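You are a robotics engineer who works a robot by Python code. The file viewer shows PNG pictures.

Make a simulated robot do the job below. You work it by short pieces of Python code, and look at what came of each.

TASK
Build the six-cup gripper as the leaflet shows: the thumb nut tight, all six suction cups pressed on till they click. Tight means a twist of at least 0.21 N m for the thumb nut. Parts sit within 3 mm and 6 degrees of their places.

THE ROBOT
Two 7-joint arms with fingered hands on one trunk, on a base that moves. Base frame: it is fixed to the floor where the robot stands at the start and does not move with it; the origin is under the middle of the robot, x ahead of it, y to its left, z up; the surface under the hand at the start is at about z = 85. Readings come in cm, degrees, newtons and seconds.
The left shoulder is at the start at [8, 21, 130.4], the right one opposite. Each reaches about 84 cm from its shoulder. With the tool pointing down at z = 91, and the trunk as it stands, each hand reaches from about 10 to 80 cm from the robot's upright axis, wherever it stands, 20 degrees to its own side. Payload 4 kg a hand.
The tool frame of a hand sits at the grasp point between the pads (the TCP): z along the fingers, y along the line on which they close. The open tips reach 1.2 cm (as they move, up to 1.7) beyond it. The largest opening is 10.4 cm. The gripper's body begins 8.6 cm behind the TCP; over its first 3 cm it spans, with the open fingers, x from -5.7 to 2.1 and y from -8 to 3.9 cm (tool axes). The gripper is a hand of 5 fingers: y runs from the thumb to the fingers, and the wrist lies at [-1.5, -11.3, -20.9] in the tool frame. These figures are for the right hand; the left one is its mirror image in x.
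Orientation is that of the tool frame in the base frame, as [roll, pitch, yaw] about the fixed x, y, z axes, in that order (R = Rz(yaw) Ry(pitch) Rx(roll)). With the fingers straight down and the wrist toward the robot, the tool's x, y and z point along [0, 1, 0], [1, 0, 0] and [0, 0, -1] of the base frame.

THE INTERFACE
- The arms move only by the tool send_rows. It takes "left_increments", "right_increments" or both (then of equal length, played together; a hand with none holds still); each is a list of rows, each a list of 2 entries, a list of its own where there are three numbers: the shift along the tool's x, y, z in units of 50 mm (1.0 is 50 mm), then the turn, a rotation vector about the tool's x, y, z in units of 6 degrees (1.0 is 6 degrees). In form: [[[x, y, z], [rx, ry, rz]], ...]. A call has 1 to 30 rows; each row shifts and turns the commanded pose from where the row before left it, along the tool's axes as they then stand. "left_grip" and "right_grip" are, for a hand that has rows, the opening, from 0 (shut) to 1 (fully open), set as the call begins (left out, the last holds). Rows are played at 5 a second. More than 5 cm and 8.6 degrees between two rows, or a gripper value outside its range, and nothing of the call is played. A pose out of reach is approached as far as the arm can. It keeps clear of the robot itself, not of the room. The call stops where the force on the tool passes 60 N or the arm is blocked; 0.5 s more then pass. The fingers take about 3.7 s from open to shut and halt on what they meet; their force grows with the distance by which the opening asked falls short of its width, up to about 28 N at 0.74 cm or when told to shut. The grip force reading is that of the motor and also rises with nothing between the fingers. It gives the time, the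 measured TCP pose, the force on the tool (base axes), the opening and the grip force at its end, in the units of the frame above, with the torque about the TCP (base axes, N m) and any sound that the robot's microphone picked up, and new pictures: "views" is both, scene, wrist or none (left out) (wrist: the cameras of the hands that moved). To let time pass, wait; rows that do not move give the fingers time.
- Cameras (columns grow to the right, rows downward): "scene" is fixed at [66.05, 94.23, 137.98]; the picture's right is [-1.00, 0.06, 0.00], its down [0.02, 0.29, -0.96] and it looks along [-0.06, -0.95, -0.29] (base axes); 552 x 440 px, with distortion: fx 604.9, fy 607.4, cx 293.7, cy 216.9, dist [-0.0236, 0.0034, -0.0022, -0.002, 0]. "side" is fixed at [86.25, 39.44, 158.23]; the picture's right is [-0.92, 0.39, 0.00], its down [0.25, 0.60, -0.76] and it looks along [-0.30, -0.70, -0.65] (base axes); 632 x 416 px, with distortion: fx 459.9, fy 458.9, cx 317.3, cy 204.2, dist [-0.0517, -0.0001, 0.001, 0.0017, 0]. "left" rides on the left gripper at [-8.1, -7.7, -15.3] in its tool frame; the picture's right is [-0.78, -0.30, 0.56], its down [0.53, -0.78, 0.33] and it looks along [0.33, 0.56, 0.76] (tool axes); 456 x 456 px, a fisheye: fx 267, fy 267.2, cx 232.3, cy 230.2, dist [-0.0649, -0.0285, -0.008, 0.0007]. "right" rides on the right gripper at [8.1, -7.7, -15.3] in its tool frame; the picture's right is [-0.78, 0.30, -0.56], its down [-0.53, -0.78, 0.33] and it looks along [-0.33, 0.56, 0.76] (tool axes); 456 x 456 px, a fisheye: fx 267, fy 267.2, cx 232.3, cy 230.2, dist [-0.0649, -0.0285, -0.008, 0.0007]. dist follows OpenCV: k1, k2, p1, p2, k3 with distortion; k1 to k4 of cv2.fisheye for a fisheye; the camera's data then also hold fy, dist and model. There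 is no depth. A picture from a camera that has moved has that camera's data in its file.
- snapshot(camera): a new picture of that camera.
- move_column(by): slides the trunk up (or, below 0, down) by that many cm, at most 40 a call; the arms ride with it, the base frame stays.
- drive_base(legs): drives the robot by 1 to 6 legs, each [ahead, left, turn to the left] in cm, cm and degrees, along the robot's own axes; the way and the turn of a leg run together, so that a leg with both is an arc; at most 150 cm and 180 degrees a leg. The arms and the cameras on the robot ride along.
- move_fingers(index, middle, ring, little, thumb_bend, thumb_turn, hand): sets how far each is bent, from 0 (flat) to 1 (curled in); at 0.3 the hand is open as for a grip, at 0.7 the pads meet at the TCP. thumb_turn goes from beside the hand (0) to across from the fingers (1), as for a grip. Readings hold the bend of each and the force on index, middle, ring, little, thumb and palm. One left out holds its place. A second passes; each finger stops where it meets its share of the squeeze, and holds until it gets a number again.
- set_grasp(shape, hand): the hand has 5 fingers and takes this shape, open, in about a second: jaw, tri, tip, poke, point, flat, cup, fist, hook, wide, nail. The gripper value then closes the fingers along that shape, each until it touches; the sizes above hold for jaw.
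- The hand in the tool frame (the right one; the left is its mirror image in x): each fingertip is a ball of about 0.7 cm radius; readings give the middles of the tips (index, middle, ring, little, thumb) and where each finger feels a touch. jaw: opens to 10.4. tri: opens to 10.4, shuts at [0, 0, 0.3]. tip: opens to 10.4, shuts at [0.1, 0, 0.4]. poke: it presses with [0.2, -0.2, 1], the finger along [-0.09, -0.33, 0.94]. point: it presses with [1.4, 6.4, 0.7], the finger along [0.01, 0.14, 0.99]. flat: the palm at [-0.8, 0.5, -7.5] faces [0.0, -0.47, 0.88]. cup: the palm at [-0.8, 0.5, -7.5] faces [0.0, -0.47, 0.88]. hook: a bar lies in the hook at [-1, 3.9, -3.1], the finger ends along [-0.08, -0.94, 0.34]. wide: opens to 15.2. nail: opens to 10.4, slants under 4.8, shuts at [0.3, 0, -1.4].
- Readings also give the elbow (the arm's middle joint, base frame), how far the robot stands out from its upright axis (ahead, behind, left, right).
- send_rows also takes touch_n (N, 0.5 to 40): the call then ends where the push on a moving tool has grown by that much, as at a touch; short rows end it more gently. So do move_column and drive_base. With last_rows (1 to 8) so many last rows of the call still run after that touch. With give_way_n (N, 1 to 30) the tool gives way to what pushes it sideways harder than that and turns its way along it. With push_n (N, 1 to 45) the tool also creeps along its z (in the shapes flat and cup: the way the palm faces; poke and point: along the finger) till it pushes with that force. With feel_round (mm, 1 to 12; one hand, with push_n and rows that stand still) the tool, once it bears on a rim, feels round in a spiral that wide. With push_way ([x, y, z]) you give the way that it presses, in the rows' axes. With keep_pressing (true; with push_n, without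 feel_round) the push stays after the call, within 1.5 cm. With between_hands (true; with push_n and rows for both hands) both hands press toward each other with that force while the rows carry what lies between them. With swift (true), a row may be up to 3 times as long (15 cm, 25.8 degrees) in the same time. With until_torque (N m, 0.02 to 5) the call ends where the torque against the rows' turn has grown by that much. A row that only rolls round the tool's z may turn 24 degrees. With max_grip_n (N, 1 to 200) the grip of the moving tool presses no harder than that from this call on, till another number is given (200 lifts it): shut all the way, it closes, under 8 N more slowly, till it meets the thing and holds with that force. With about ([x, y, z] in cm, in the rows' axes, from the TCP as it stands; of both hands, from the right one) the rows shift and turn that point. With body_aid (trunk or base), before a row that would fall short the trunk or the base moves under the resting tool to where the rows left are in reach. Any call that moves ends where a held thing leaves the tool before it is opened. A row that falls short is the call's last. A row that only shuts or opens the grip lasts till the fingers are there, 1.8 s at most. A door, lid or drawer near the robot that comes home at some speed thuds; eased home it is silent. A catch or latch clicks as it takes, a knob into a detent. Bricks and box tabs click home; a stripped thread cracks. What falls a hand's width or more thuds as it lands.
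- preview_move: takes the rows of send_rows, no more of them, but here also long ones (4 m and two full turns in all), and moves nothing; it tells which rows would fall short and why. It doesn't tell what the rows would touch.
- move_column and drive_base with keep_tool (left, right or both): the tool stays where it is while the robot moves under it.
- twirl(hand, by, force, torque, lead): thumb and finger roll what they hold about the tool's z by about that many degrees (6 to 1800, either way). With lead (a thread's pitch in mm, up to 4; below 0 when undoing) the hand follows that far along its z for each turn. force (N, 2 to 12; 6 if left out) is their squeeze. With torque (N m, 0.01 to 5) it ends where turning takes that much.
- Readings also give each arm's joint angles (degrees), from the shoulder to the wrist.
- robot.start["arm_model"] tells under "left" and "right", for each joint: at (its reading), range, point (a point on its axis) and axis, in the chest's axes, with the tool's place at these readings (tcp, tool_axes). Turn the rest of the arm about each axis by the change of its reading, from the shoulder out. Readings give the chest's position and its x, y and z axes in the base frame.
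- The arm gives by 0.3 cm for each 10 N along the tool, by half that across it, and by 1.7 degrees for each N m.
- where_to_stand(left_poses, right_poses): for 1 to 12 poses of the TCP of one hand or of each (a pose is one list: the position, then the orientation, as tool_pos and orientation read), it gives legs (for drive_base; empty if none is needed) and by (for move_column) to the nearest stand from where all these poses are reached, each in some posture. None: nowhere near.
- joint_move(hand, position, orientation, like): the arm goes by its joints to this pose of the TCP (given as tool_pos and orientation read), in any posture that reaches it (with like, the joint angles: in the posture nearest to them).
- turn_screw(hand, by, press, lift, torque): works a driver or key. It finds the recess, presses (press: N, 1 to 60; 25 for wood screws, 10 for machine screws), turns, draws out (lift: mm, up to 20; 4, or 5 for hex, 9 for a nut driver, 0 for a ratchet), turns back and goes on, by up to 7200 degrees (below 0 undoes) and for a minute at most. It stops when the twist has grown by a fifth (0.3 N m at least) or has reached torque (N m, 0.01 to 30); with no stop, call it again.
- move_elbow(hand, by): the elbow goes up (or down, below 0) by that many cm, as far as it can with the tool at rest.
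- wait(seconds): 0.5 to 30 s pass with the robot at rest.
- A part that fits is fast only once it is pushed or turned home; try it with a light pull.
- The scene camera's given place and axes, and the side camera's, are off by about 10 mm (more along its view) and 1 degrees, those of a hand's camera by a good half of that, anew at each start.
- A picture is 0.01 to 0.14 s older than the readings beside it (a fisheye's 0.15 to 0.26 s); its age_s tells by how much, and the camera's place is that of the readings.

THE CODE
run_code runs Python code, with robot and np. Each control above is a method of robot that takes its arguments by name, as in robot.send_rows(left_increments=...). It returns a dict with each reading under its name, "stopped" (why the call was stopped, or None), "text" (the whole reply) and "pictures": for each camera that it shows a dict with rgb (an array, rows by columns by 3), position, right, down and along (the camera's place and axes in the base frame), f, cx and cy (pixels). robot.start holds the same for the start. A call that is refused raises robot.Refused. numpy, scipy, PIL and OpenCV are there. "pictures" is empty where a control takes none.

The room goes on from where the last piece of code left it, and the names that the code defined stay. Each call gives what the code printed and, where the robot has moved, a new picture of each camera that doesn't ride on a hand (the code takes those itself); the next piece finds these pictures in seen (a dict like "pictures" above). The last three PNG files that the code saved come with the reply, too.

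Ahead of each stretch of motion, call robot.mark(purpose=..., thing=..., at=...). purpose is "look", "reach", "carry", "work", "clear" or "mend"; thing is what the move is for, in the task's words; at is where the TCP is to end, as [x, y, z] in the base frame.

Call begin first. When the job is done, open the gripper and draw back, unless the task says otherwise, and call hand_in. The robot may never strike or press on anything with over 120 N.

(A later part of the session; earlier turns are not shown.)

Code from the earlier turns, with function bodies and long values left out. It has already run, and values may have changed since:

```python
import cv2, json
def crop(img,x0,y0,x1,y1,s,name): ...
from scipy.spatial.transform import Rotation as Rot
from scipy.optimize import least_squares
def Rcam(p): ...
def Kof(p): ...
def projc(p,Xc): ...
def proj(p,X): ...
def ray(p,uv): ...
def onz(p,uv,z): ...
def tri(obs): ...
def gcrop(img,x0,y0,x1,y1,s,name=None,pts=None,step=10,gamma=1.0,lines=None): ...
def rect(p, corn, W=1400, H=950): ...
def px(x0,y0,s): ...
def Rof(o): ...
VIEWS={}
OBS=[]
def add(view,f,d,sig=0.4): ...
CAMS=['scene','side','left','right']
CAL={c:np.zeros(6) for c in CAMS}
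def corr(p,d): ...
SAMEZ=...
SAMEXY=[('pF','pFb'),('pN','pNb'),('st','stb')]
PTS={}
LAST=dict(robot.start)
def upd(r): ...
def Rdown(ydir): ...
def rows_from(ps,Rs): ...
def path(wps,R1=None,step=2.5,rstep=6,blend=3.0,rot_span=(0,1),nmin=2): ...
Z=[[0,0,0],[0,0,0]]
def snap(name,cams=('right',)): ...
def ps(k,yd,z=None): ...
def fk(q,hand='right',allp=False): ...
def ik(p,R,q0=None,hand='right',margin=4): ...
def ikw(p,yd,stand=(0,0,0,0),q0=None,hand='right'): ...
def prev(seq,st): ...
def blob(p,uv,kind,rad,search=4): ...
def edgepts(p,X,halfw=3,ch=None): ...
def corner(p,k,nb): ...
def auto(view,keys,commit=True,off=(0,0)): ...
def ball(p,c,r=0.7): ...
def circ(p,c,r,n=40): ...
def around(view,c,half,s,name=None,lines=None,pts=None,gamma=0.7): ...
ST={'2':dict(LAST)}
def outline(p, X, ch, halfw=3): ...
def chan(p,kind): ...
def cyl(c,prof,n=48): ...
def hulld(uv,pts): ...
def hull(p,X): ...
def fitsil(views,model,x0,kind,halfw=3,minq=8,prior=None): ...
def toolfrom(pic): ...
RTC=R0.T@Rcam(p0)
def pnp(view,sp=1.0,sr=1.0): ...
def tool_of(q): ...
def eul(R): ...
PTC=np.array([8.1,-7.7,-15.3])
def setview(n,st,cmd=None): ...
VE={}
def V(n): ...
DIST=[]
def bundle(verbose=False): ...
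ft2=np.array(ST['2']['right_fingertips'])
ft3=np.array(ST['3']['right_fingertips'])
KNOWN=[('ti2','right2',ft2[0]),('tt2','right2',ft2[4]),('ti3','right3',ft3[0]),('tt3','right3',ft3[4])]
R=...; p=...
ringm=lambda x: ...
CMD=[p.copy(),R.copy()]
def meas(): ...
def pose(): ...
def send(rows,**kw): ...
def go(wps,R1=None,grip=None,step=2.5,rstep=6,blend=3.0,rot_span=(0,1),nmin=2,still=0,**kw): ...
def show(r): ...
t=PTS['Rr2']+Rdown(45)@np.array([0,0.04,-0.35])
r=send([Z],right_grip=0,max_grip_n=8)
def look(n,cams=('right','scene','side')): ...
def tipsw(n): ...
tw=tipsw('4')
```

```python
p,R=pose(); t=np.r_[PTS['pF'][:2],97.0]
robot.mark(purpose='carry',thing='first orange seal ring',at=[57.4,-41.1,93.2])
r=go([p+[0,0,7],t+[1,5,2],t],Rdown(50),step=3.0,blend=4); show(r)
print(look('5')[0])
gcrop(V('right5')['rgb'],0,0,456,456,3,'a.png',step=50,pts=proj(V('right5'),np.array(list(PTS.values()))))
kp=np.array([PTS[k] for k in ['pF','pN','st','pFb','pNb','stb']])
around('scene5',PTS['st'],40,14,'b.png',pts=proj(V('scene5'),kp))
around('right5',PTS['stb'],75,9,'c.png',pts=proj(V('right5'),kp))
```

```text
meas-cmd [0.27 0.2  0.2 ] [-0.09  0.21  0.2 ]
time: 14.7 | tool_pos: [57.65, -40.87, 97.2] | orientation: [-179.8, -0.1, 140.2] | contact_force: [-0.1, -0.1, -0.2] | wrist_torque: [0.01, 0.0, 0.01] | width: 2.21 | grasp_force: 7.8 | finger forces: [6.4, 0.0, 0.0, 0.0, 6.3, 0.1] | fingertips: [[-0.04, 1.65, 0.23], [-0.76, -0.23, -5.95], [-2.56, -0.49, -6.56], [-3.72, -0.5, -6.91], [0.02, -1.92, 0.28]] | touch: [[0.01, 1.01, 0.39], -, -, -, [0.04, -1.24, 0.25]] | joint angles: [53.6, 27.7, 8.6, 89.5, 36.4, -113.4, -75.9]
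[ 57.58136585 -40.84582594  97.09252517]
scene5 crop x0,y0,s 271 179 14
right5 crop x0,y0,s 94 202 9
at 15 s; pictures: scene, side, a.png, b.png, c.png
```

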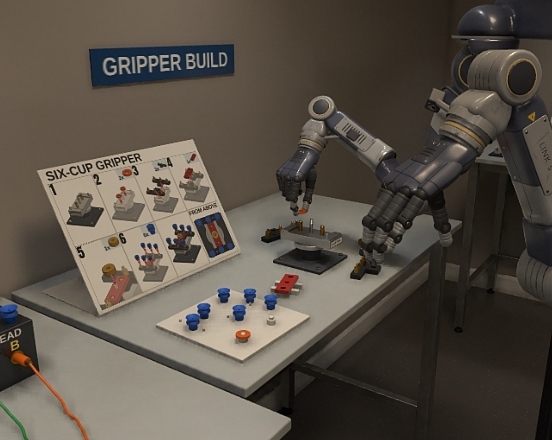

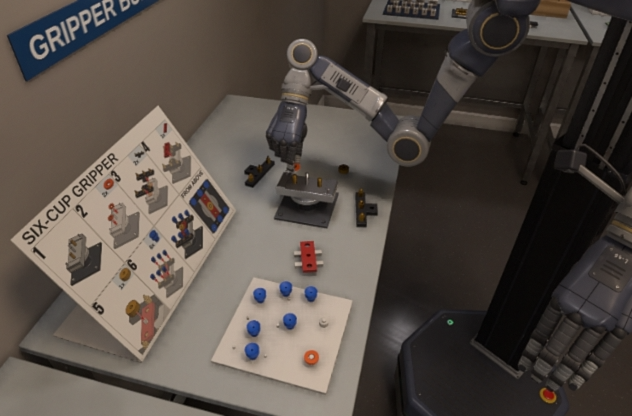

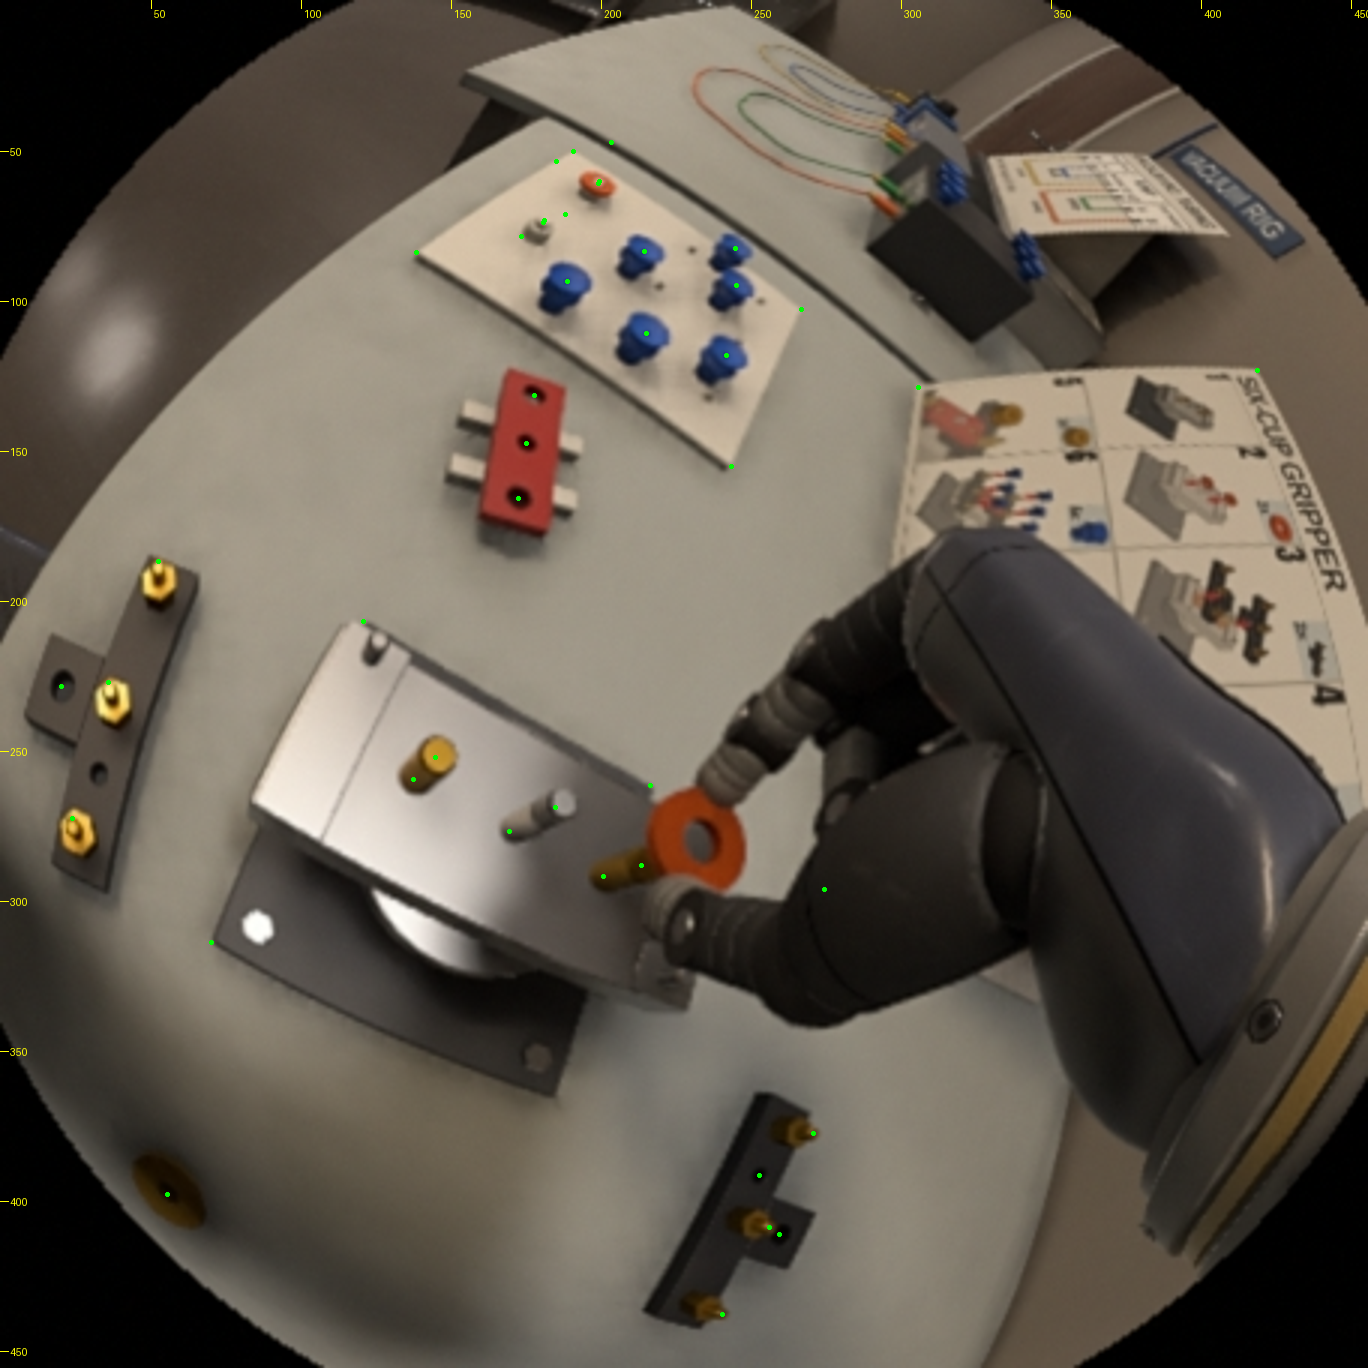

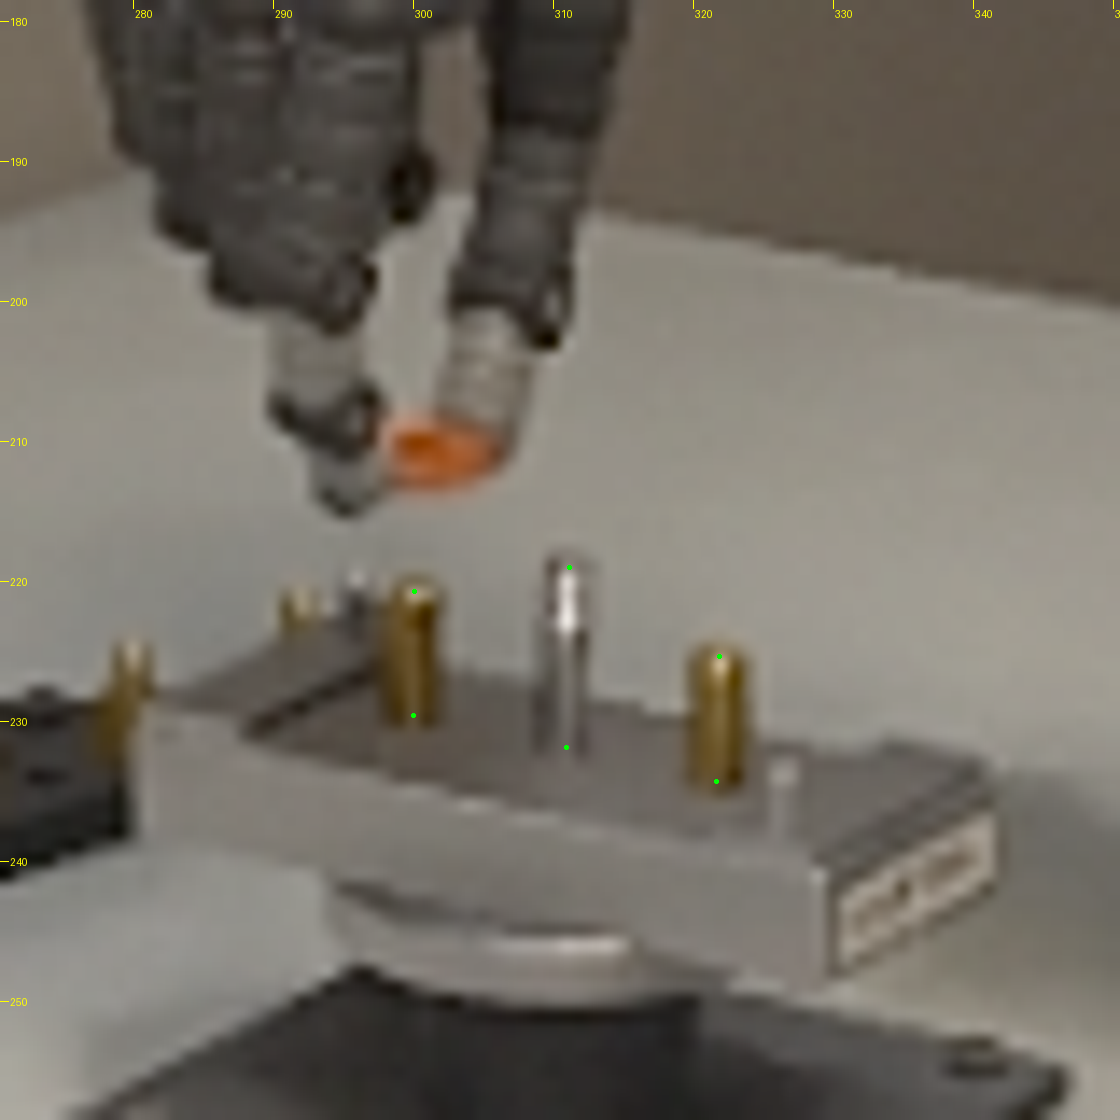

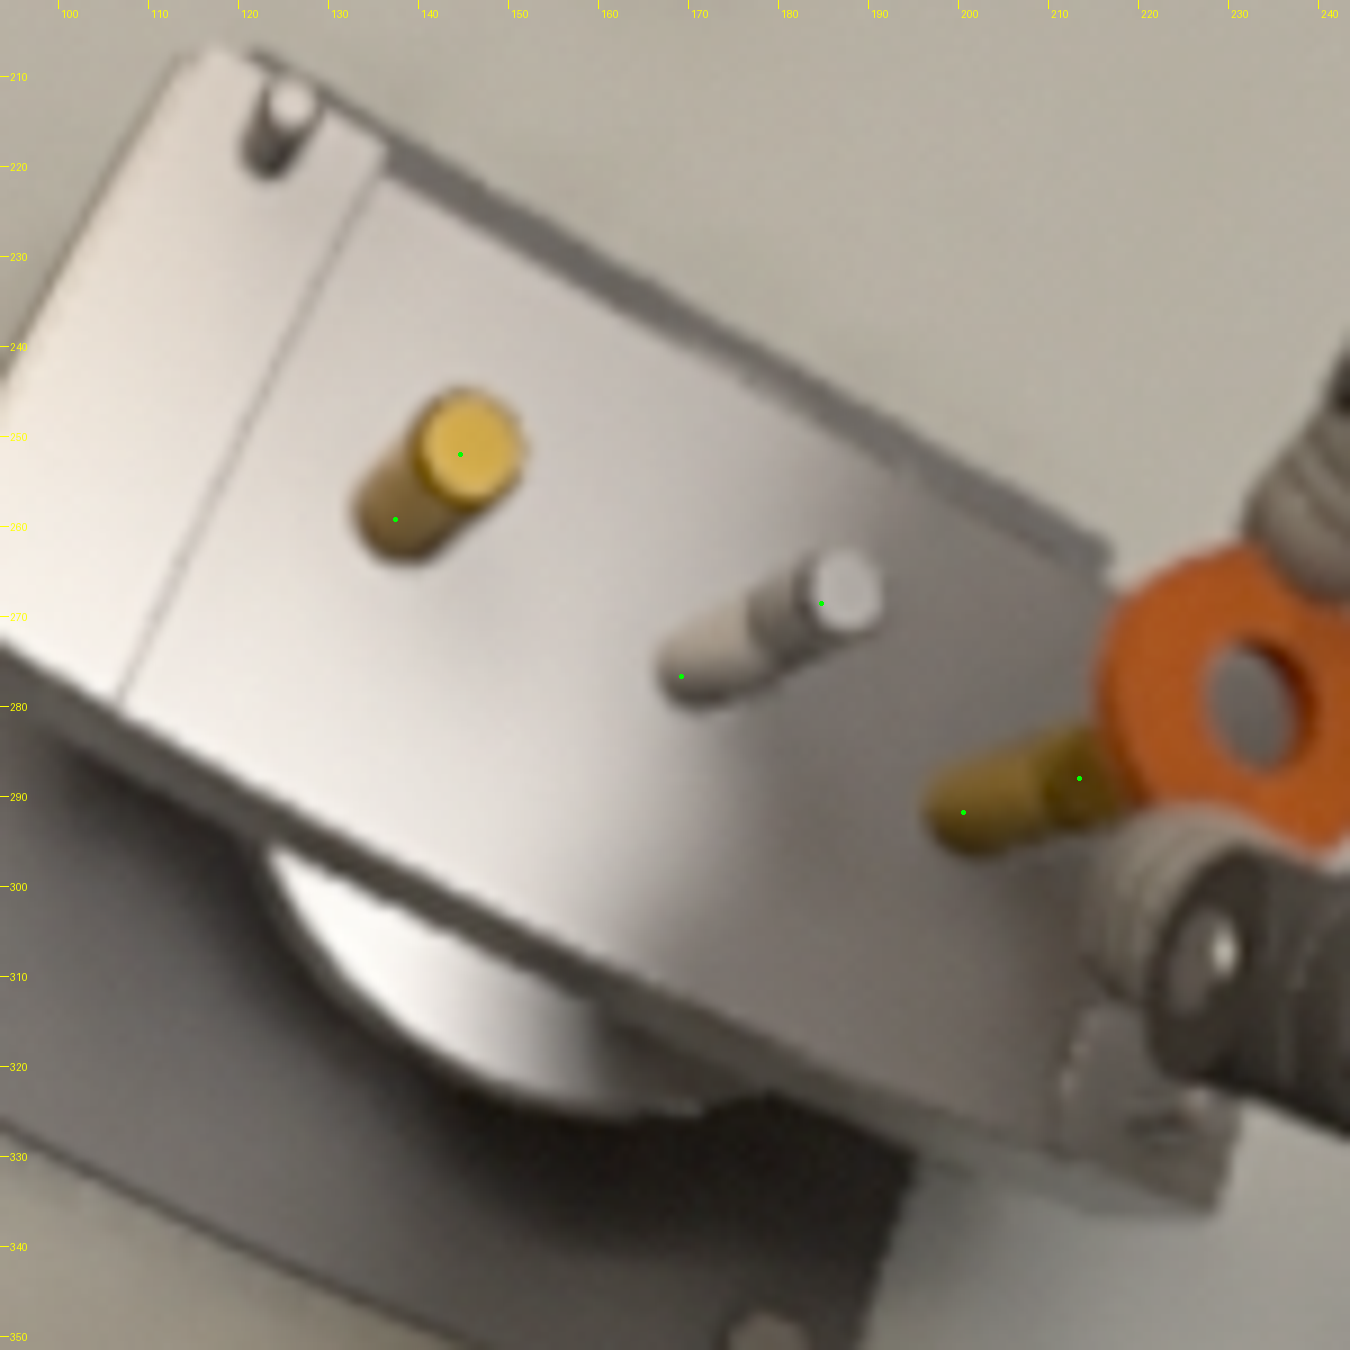

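```python
gcrop(V('right5')['rgb'],0,178,100,322,9,'a.png',gamma=0.7)
gcrop(V('right5')['rgb'],175,345,285,450,11,'b.png',gamma=0.5)
around('side5',PTS['st'],40,14,'c.png',pts=proj(V('side5'),kp))
```

```text
side5 crop x0,y0,s 267 133 14
at 15 s; pictures: a.png, b.png, c.png
```

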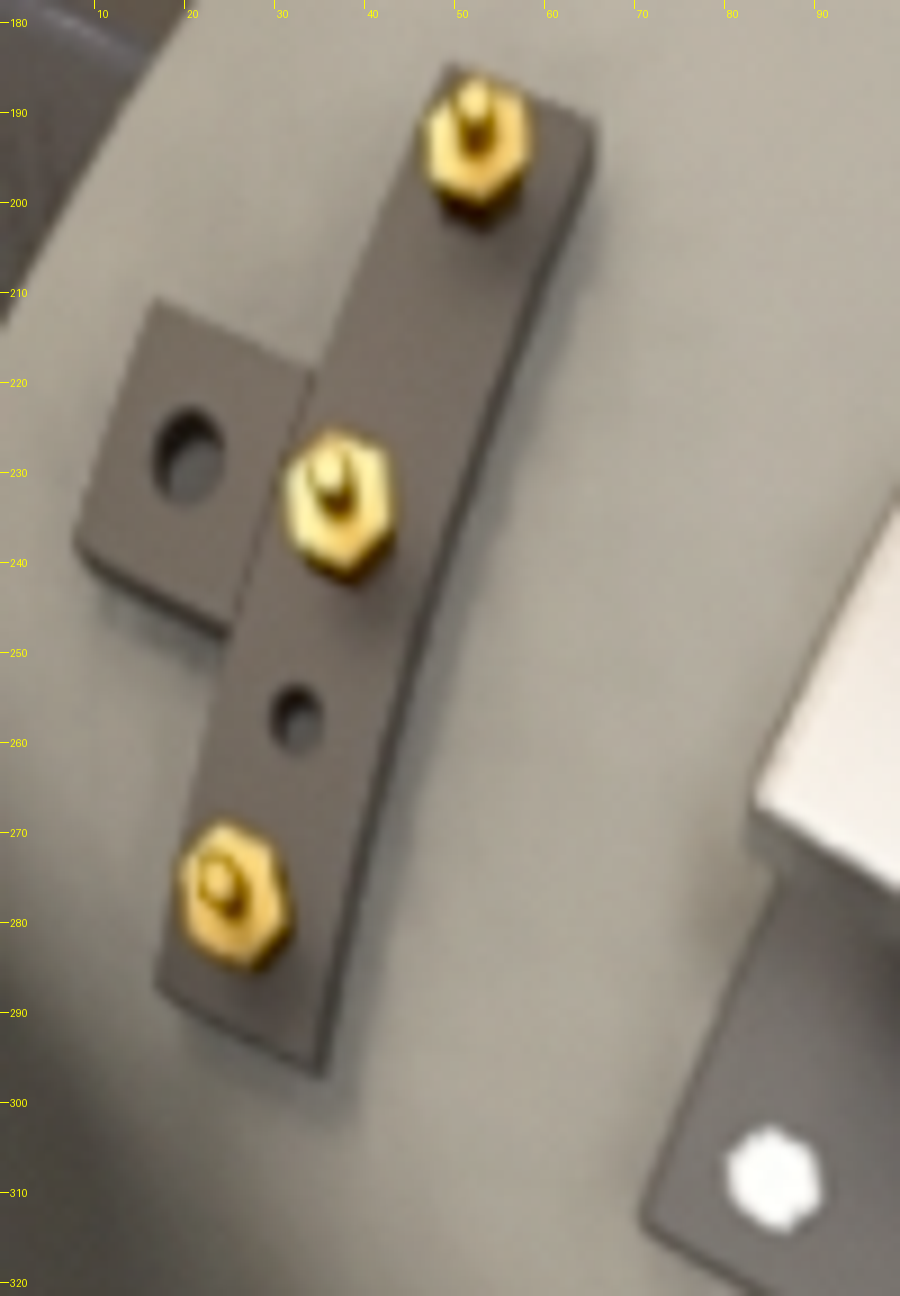

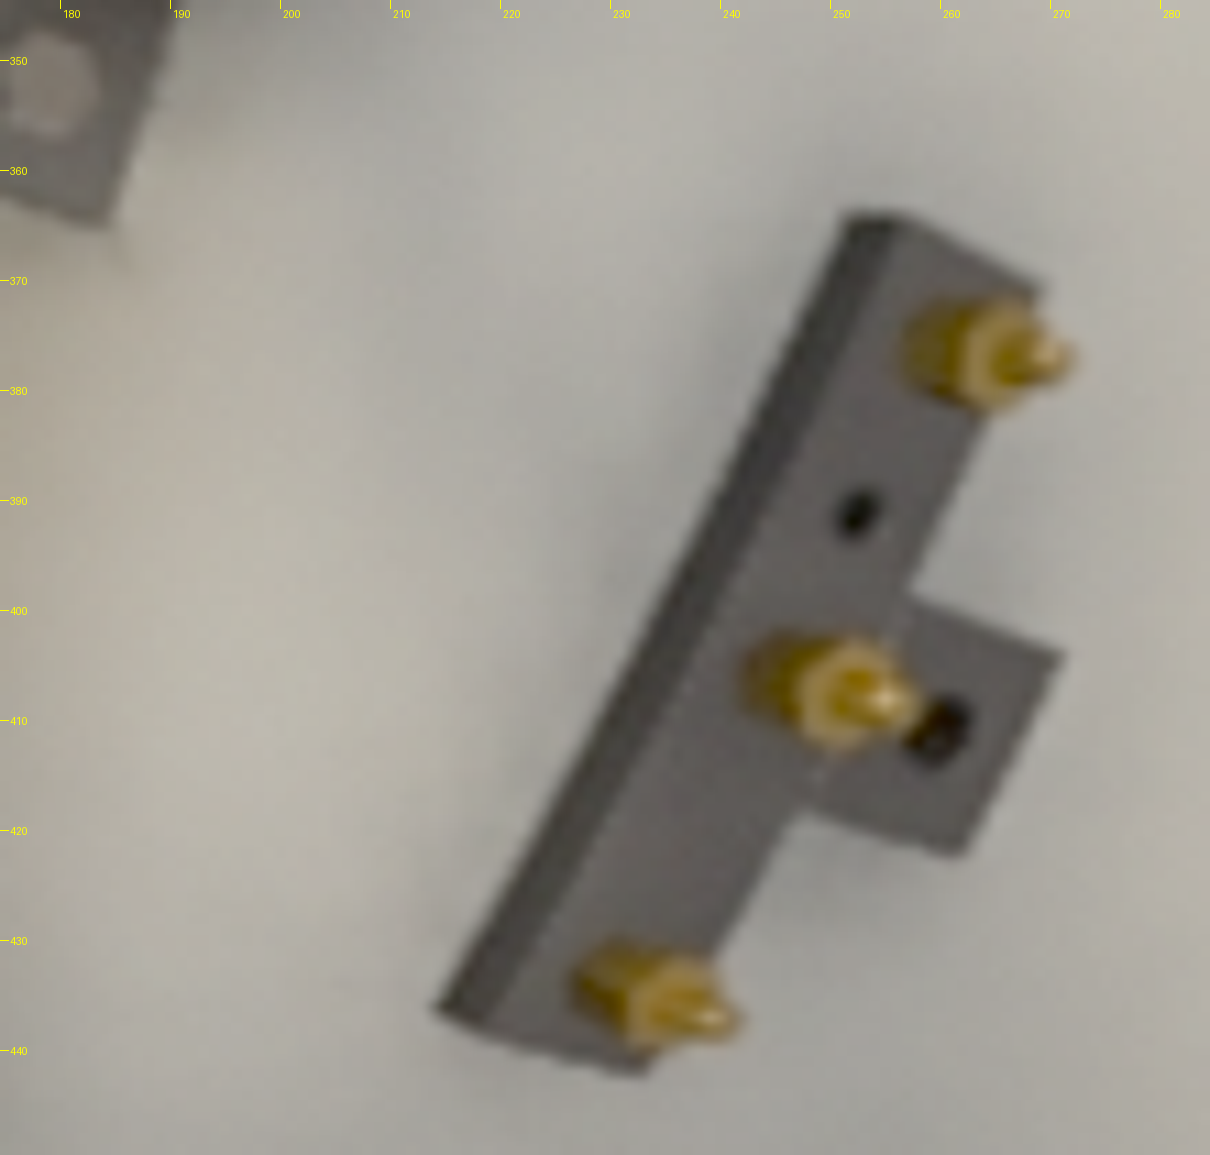

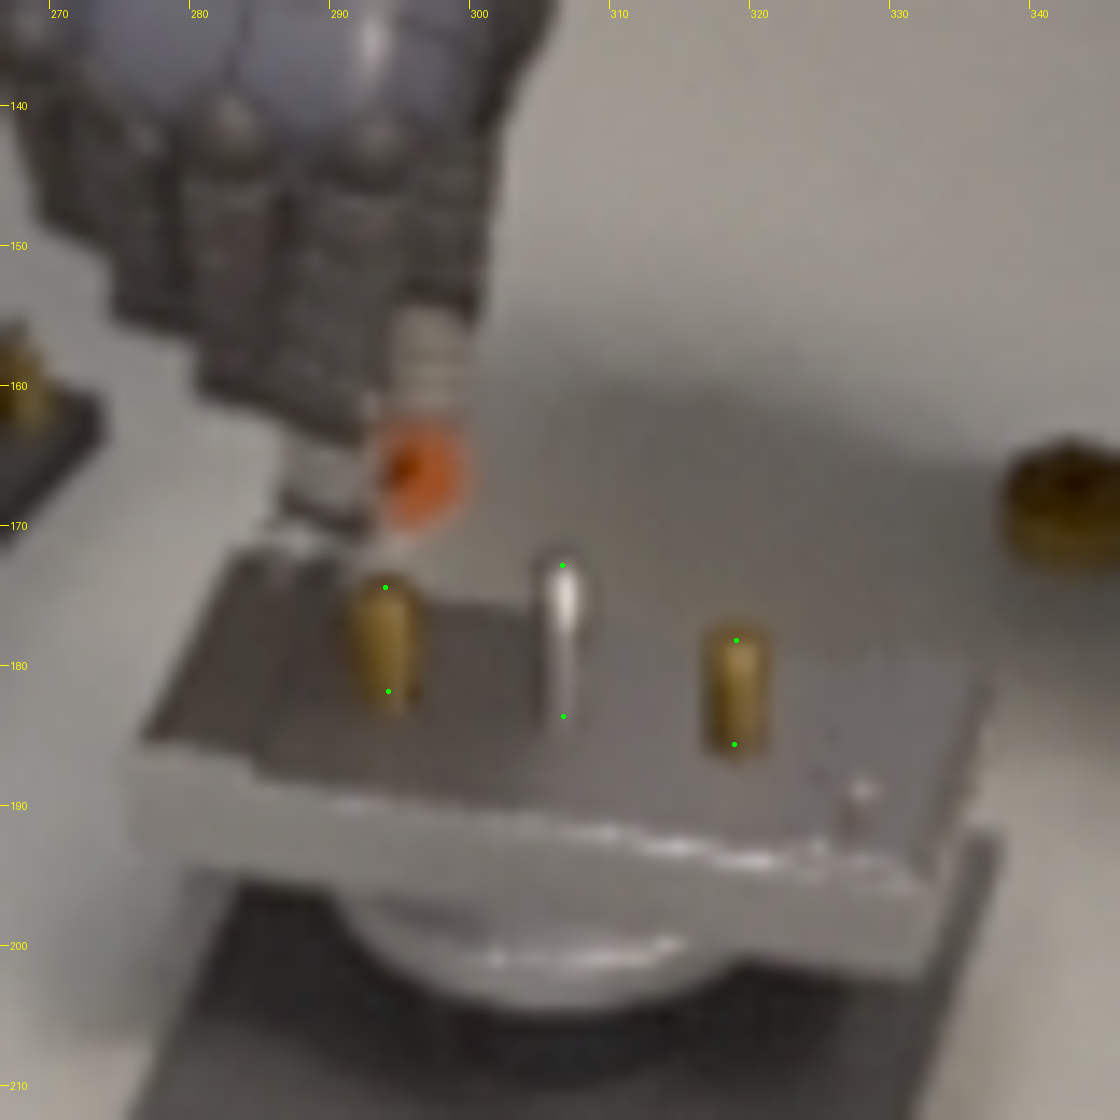

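```python
def rm(view,keys): OBS[:]=[o for o in OBS if not(o[0]==view and o[1] in keys)]
f=px(94,202,9)
add('right5',f,dict(pN=(472,445),st=(846,590),dN=(292,104)),0.25)
add('right5',f,dict(pNb=(403,513),stb=(693,668),pFb=(967,806),pF=(1090,772),dNb=(267,152)),0.5)
add('right5',px(0,178,9),dict(Ntab=(189,456),Nd=(297,720),N1=(476,98),N2=(331,468),N3=(217,878),k3=(640,1218)),0.4)
add('right5',px(175,345,11),dict(Ftab=(938,732),Fd=(857,515),F3=(1055,356),F2=(898,701),F1=(725,1018)),0.4)
add('right0',px(160,320,8),dict(Nd=(425,719),dN=(785,322),dNb=(745,320)),0.5)
rm('right0',['st']); add('right0',px(160,320,8),dict(st=(1112,235)),0.7)
rm('scene0',['pF','pN','st']); add('scene5',px(271,179,14),dict(pF=(417,583),st=(569,558),pN=(719,651),dN=(785,764)),0.35)
rm('side0',['pF','pN','st']); add('side5',px(267,133,14),dict(pF=(386,588),st=(564,560),pN=(738,641),pNb=(735,742),dN=(859,783)),0.5)
auto('right5',['A','B','C','D','h1','h2','h3'])
DIST[:]=[('pF','pN',6.0),('pF','st',3.0),('pN','st',3.0),('h1','h3',6.0)]
bundle(['pF','pN','st','pFb','dN','dNb','Ntab','Nd','N1','N2','N3','Ftab','Fd','F1','F2','F3','h1','h2','h3','nut','k1','A'])
p5,R5=tool_of(V('right5')); print('tool',p5.round(2),eul(R5),'cmd',CMD[0].round(2),eul(CMD[1]))
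for z in (0.25,0.32,0.4):
    c=onz(V('right5'),f(1260,705),p5[2]-z+0.15)[0]; print(z,'hole in tool',(R5.T@(c-p5)).round(2),c.round(2))
x,e=fitsil(['right5','scene5','side5'],lambda x:cyl(x[:3],[(1.24,.14),(1.24,-.14)]),p5+R5@[0,-.1,.3],'orange',minq=12); print(x.round(2),(R5.T@(x-p5)).round(2),e)
around('right5',x,30,16,'a.png',lines=[circ(V('right5'),x+[0,0,dz],rr) for dz in(.15,-.15) for rr in (1.2,.5)]+[circ(V('right5'),PTS[k],.42) for k in('pF','pFb')])
```

```text
A [-0.4 -0.1] 0; B [-0.   0.1] 0; C [0.1 0. ] 0; D [-0.3  0.1] 0; h1 [ 0.  -0.5] 49; h2 [ 0.  -0.3] 54; h3 [ 0.1 -0.6] 65; 
cost 41.0 519 []
right cal [-0.17  0.22  0.47  0.06 -0.08 -0.07] [0.05 0.06 0.09 0.11 0.1  0.11]
pF [ 57.45 -41.09  94.27] [0.09 0.08 0.1 ]
pN [ 52.63 -37.52  94.26] [0.08 0.08 0.1 ]
st [ 55.04 -39.3   95.35] [0.09 0.08 0.1 ]
pFb [ 57.45 -41.08  92.  ] [0.09 0.08 0.1 ]
dN [ 51.85 -34.2   93.44] [0.08 0.07 0.1 ]
dNb [ 51.84 -34.22  92.39] [0.09 0.08 0.12]
Ntab [ 41.31 -31.85  86.15] [0.09 0.09 0.1 ]
Nd [ 42.71 -34.96  86.15] [0.1  0.09 0.1 ]
N1 [ 45.56 -28.85  88.19] [0.09 0.08 0.1 ]
N2 [ 43.66 -32.9   88.19] [0.09 0.09 0.1 ]
N3 [ 41.77 -36.97  88.19] [0.1  0.09 0.1 ]
Ftab [ 63.45 -58.17  86.15] [0.13 0.13 0.1 ]
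Fd [ 63.36 -54.78  86.15] [0.12 0.12 0.1 ]
F1 [ 58.46 -59.2   88.19] [0.13 0.14 0.1 ]
F2 [ 61.76 -56.22  88.19] [0.13 0.13 0.1 ]
F3 [ 65.   -53.18  88.19] [0.13 0.12 0.1 ]
h1 [ 62.29 -19.9   86.76] [0.07 0.06 0.09]
h2 [ 61.4  -22.76  86.75] [0.07 0.06 0.09]
h3 [ 60.48 -25.61  86.76] [0.07 0.06 0.09]
nut [ 40.65 -49.11  86.42] [0.14 0.27 0.23]
k1 [ 64.02 -37.82  85.61] [0.13 0.23 0.13]
A [86.27 -6.72 85.67] [0.1  0.09 0.09]
tool [ 57.55 -40.9   97.13] [-179.85   -0.09  140.02] cmd [ 57.38 -41.07  97.  ] [180.   0. 140.]
0.25 hole in tool [ 0.07 -0.19  0.1 ] [ 57.38 -41.    97.03]
0.32 hole in tool [ 0.03 -0.15  0.17] [ 57.43 -40.99  96.96]
0.4 hole in tool [-0.01 -0.11  0.25] [ 57.49 -40.99  96.88]
[ 57.52 -40.96  96.66] [-0.02 -0.07  0.47] 0.4091384203937878
right5 crop x0,y0,s 202 250 16
at 15 s; pictures: a.png
```

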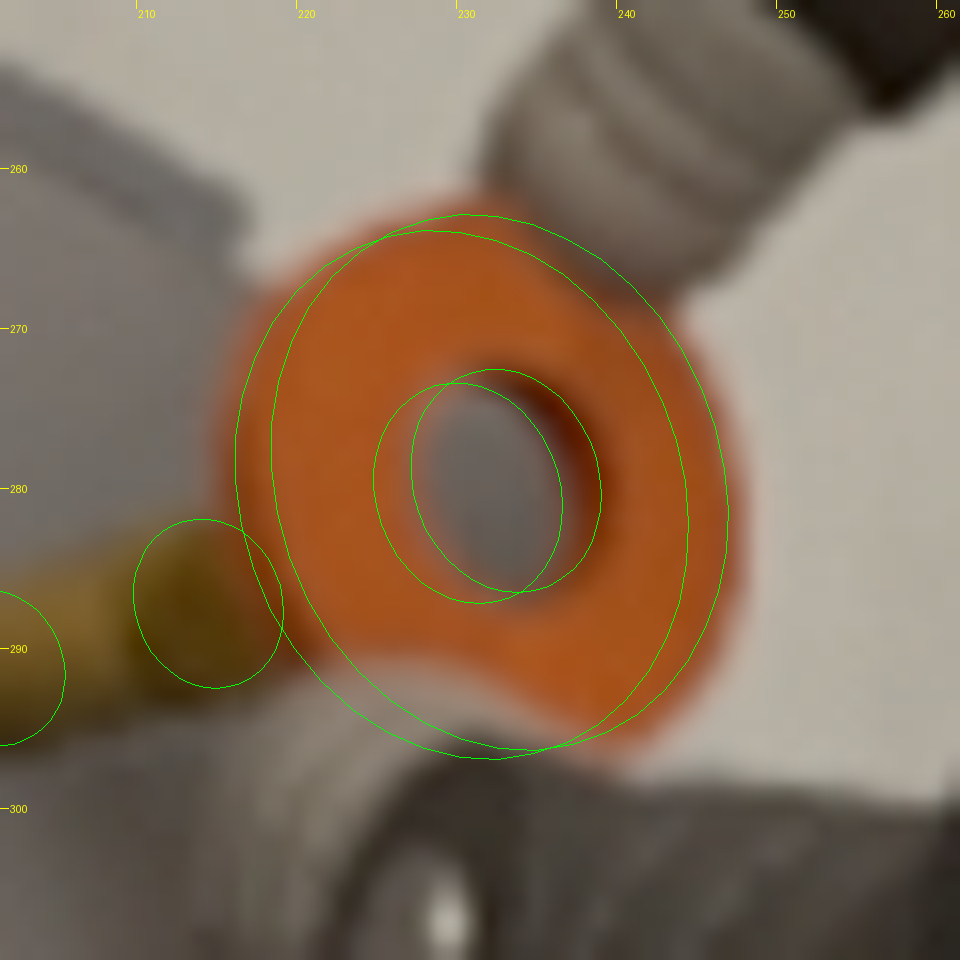

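```python
CMD[0]=p5.copy(); CMD[1]=Rot.from_matrix([R5,CMD[1]]).mean().as_matrix()
HOLD=np.array([0.01,-0.13,0.33])
t=PTS['pF']+[0,0,0.5]-Rdown(50)@HOLD
robot.mark(purpose='carry',thing='first orange seal ring',at=[57.5,-41.0,93.2])
r=go([t],Rdown(50),step=0.9); show(r)
print(look('6')[0],t)
def track(view,ref,keys,half=7,zoff=None,search=7,commit=True,sig=0.35,minc=0.75):
    # match level patches round known points from a reference view
    p=V(view); q=V(ref); out={}
    A=np.asarray(p['rgb']).astype(np.float32); B=np.asarray(q['rgb']).astype(np.float32); U=4
    for k in keys:
        uv=proj(p,PTS[k])[0]
        if not(12<uv[0]<444 and 12<uv[1]<444): continue
        g=np.arange(-half*U,half*U+1)/U; gu,gv=np.meshgrid(uv[0]+g,uv[1]+g)
        W=onz(p,np.c_[gu.ravel(),gv.ravel()],PTS[k][2]); m=proj(q,W).reshape(len(g),len(g),2).astype(np.float32)
        T=cv2.remap(B,m[...,0],m[...,1],cv2.INTER_CUBIC)
        g2=np.arange(-(half+search)*U,(half+search)*U+1)/U; gu,gv=np.meshgrid(uv[0]+g2,uv[1]+g2)
        S=cv2.remap(A,gu.astype(np.float32),gv.astype(np.float32),cv2.INTER_CUBIC)
        c=cv2.matchTemplate(S,T,cv2.TM_CCOEFF_NORMED); _,mx,_,loc=cv2.minMaxLoc(c); d=np.array(loc)/U-search
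        print(k,d.round(1),round(mx,2),end='; ')
        if mx>minc and np.abs(d).max()<search: out[k]=uv+d
    print()
    if commit: rm(view,out); add(view,None,out,sig)
    return out
def locate(view):
    c,p=VIEWS[view]; os_=[o for o in OBS if o[0]==view and o[1] in PTS]
    X=np.array([PTS[o[1]] for o in os_]); uv=np.array([o[2] for o in os_]); sg=np.array([o[3] for o in os_])[:,None]
    s=least_squares(lambda d:np.r_[((proj(corr(p,CAL[c]+d),X)-uv)/sg).ravel(),d[:3]/.1,d[3:]/.1],np.zeros(6),loss='soft_l1',f_scale=1.5)
    VE[view]=s.x; pp,R=tool_of(V(view)); print(view,'tool',pp.round(2),eul(R),'cost',round(s.cost,1),'minus cmd',(pp-CMD[0]).round(2)); return pp,R
track('right6','right5',['pN','st','dN','Ntab','Nd','Fd','Ftab','k3','h1','h2','h3','C','D'])
p6,R6=locate('right6'); print('hole - post',(p6+R6@HOLD-PTS['pF']).round(2))
around('right6',p6,40,12,'a.png',lines=[circ(V('right6'),PTS[k],.42) for k in('pF','pFb')]+[circ(V('right6'),PTS['pF']+[0,0,.65],.5)])
around('scene6',p6,25,20,'b.png')
```

```text
meas-cmd [-0.19 -0.09  0.1 ] [-0.03  0.28  0.2 ]
time: 15.8 | tool_pos: [57.35, -41.08, 95.2] | orientation: [-179.8, -0.2, 140.2] | contact_force: [-0.2, 0.0, 0.3] | wrist_torque: [-0.02, 0.02, 0.0] | width: 2.21 | grasp_force: 7.9 | finger forces: [6.4, 0.1, 0.1, 0.0, 6.4, 0.0] | fingertips: [[-0.04, 1.65, 0.23], [-0.76, -0.23, -5.95], [-2.56, -0.49, -6.56], [-3.72, -0.5, -6.91], [0.02, -1.92, 0.28]] | touch: [[0.03, 1.11, 0.31], -, -, -, [0.09, -1.28, 0.31]] | joint angles: [54.1, 25.8, 8.6, 87.7, 35.9, -110.8, -78.5]
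[ 57.37297117 -41.08255133  95.17153558] [ 57.53926888 -40.99268975  95.09635283]
pN [1.5 1.5] 0.99; st [1.5 1.2] 0.98; dN [1.  1.2] 0.88; Ntab [0.2 1.2] 0.99; Nd [0.5 1.2] 0.99; Fd [0.8 0.2] 0.99; Ftab [1.2 0. ] 0.93; k3 [1.  1.2] 0.99; h1 [0.5 0.5] 0.99; h2 [0.5 0.5] 1.0; h3 [0.5 0.5] 0.99; C [0.  0.2] 0.99; D [0.2 0.2] 0.99; 
right6 tool [ 57.3  -40.98  95.14] [-179.89   -0.19  140.01] cost 2.6 minus cmd [-0.24  0.01  0.05]
hole - post [-0.24  0.01  0.55]
right6 crop x0,y0,s 196 238 12
scene6 crop x0,y0,s 276 192 20
at 16 s; pictures: scene, side, a.png, b.png
```

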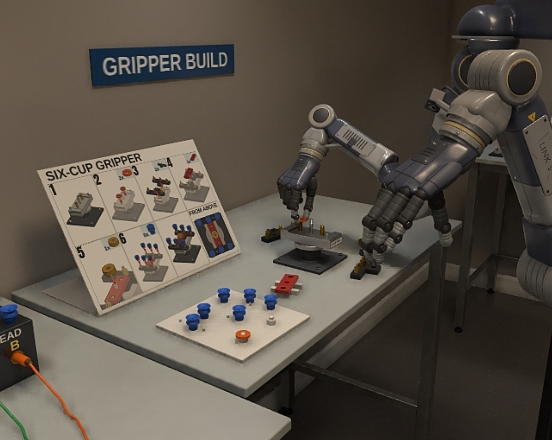

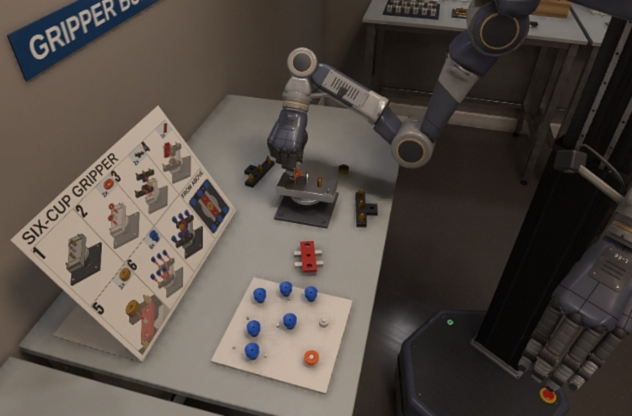

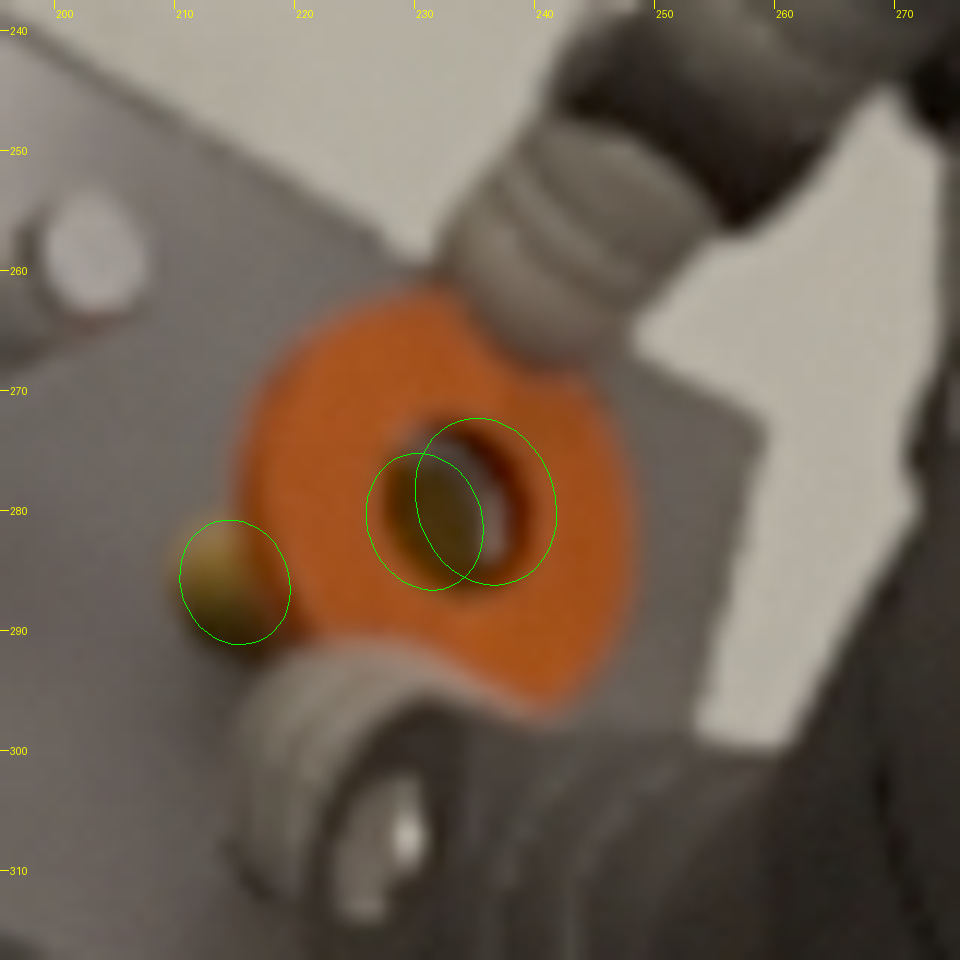

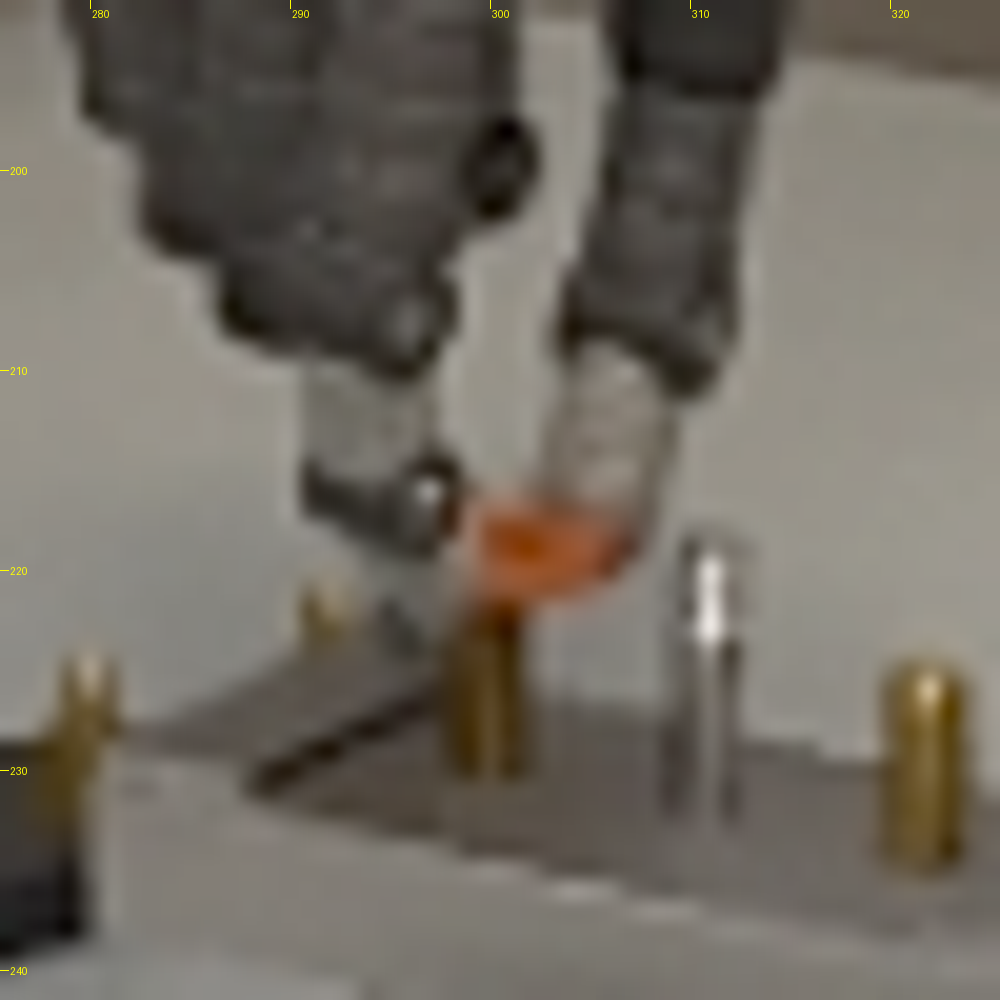

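```python
CMD[0]=p6.copy()
t=PTS['pF']+[0,0,0.28]-Rdown(50)@HOLD
r=go([t],step=0.9); show(r)
print(look('7')[0],t)
KB=['pN','st','dN','Ntab','Nd','Fd','Ftab','k3','h1','h2','h3','C','D']
track('right7','right5',KB)
p7,R7=locate('right7'); err=p7+R7@HOLD-PTS['pF']; print('hole - post',err.round(2))
around('right7',p7,40,12,'a.png',lines=[circ(V('right7'),PTS[k],.42) for k in('pF','pFb')]+[circ(V('right7'),PTS['pF']+[0,0,err[2]+.15],.5)])
around('scene7',p7,25,20,'b.png')
```

```text
meas-cmd [ 0.01  0.01 -0.17] [-0.03  0.28  0.2 ]
time: 16.5 | tool_pos: [57.55, -40.98, 94.71] | orientation: [-179.8, -0.2, 140.2] | contact_force: [0.1, -1.3, 0.7] | wrist_torque: [-0.01, 0.03, -0.03] | width: 2.15 | grasp_force: 8.2 | finger forces: [6.2, 0.0, 0.0, 0.1, 6.6, 0.1] | fingertips: [[-0.04, 1.65, 0.23], [-0.76, -0.23, -5.95], [-2.56, -0.49, -6.56], [-3.72, -0.5, -6.91], [0.02, -1.92, 0.28]] | touch: [[-0.06, 1.1, 0.24], -, -, -, [0.01, -1.3, 0.28]] | joint angles: [53.9, 25.7, 8.4, 87.1, 35.8, -110.1, -78.7]
[ 57.59025546 -41.02877106  94.69382758] [ 57.53926888 -40.99268975  94.87635283]
pN [1.8 1.8] 0.99; st [1.2 1.5] 0.98; dN [1.5 2. ] 0.89; Ntab [1.5 1.5] 0.99; Nd [1.5 1.2] 0.99; Fd [ 0.  -0.2] 0.99; Ftab [ 0.5 -0.5] 0.88; k3 [1.8 1. ] 0.99; h1 [0.5 1.5] 0.99; h2 [0.5 1.2] 0.99; h3 [0.8 1.5] 0.99; C [0.5 1.2] 0.99; D [0.2 1.2] 0.99; 
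right7 tool [ 57.44 -40.95  94.85] [-179.88   -0.2   140.04] cost 3.6 minus cmd [-0.1   0.04 -0.03]
hole - post [-0.1   0.04  0.25]
right7 crop x0,y0,s 196 238 12
scene7 crop x0,y0,s 275 193 20
at 17 s; pictures: scene, side, a.png, b.png
```

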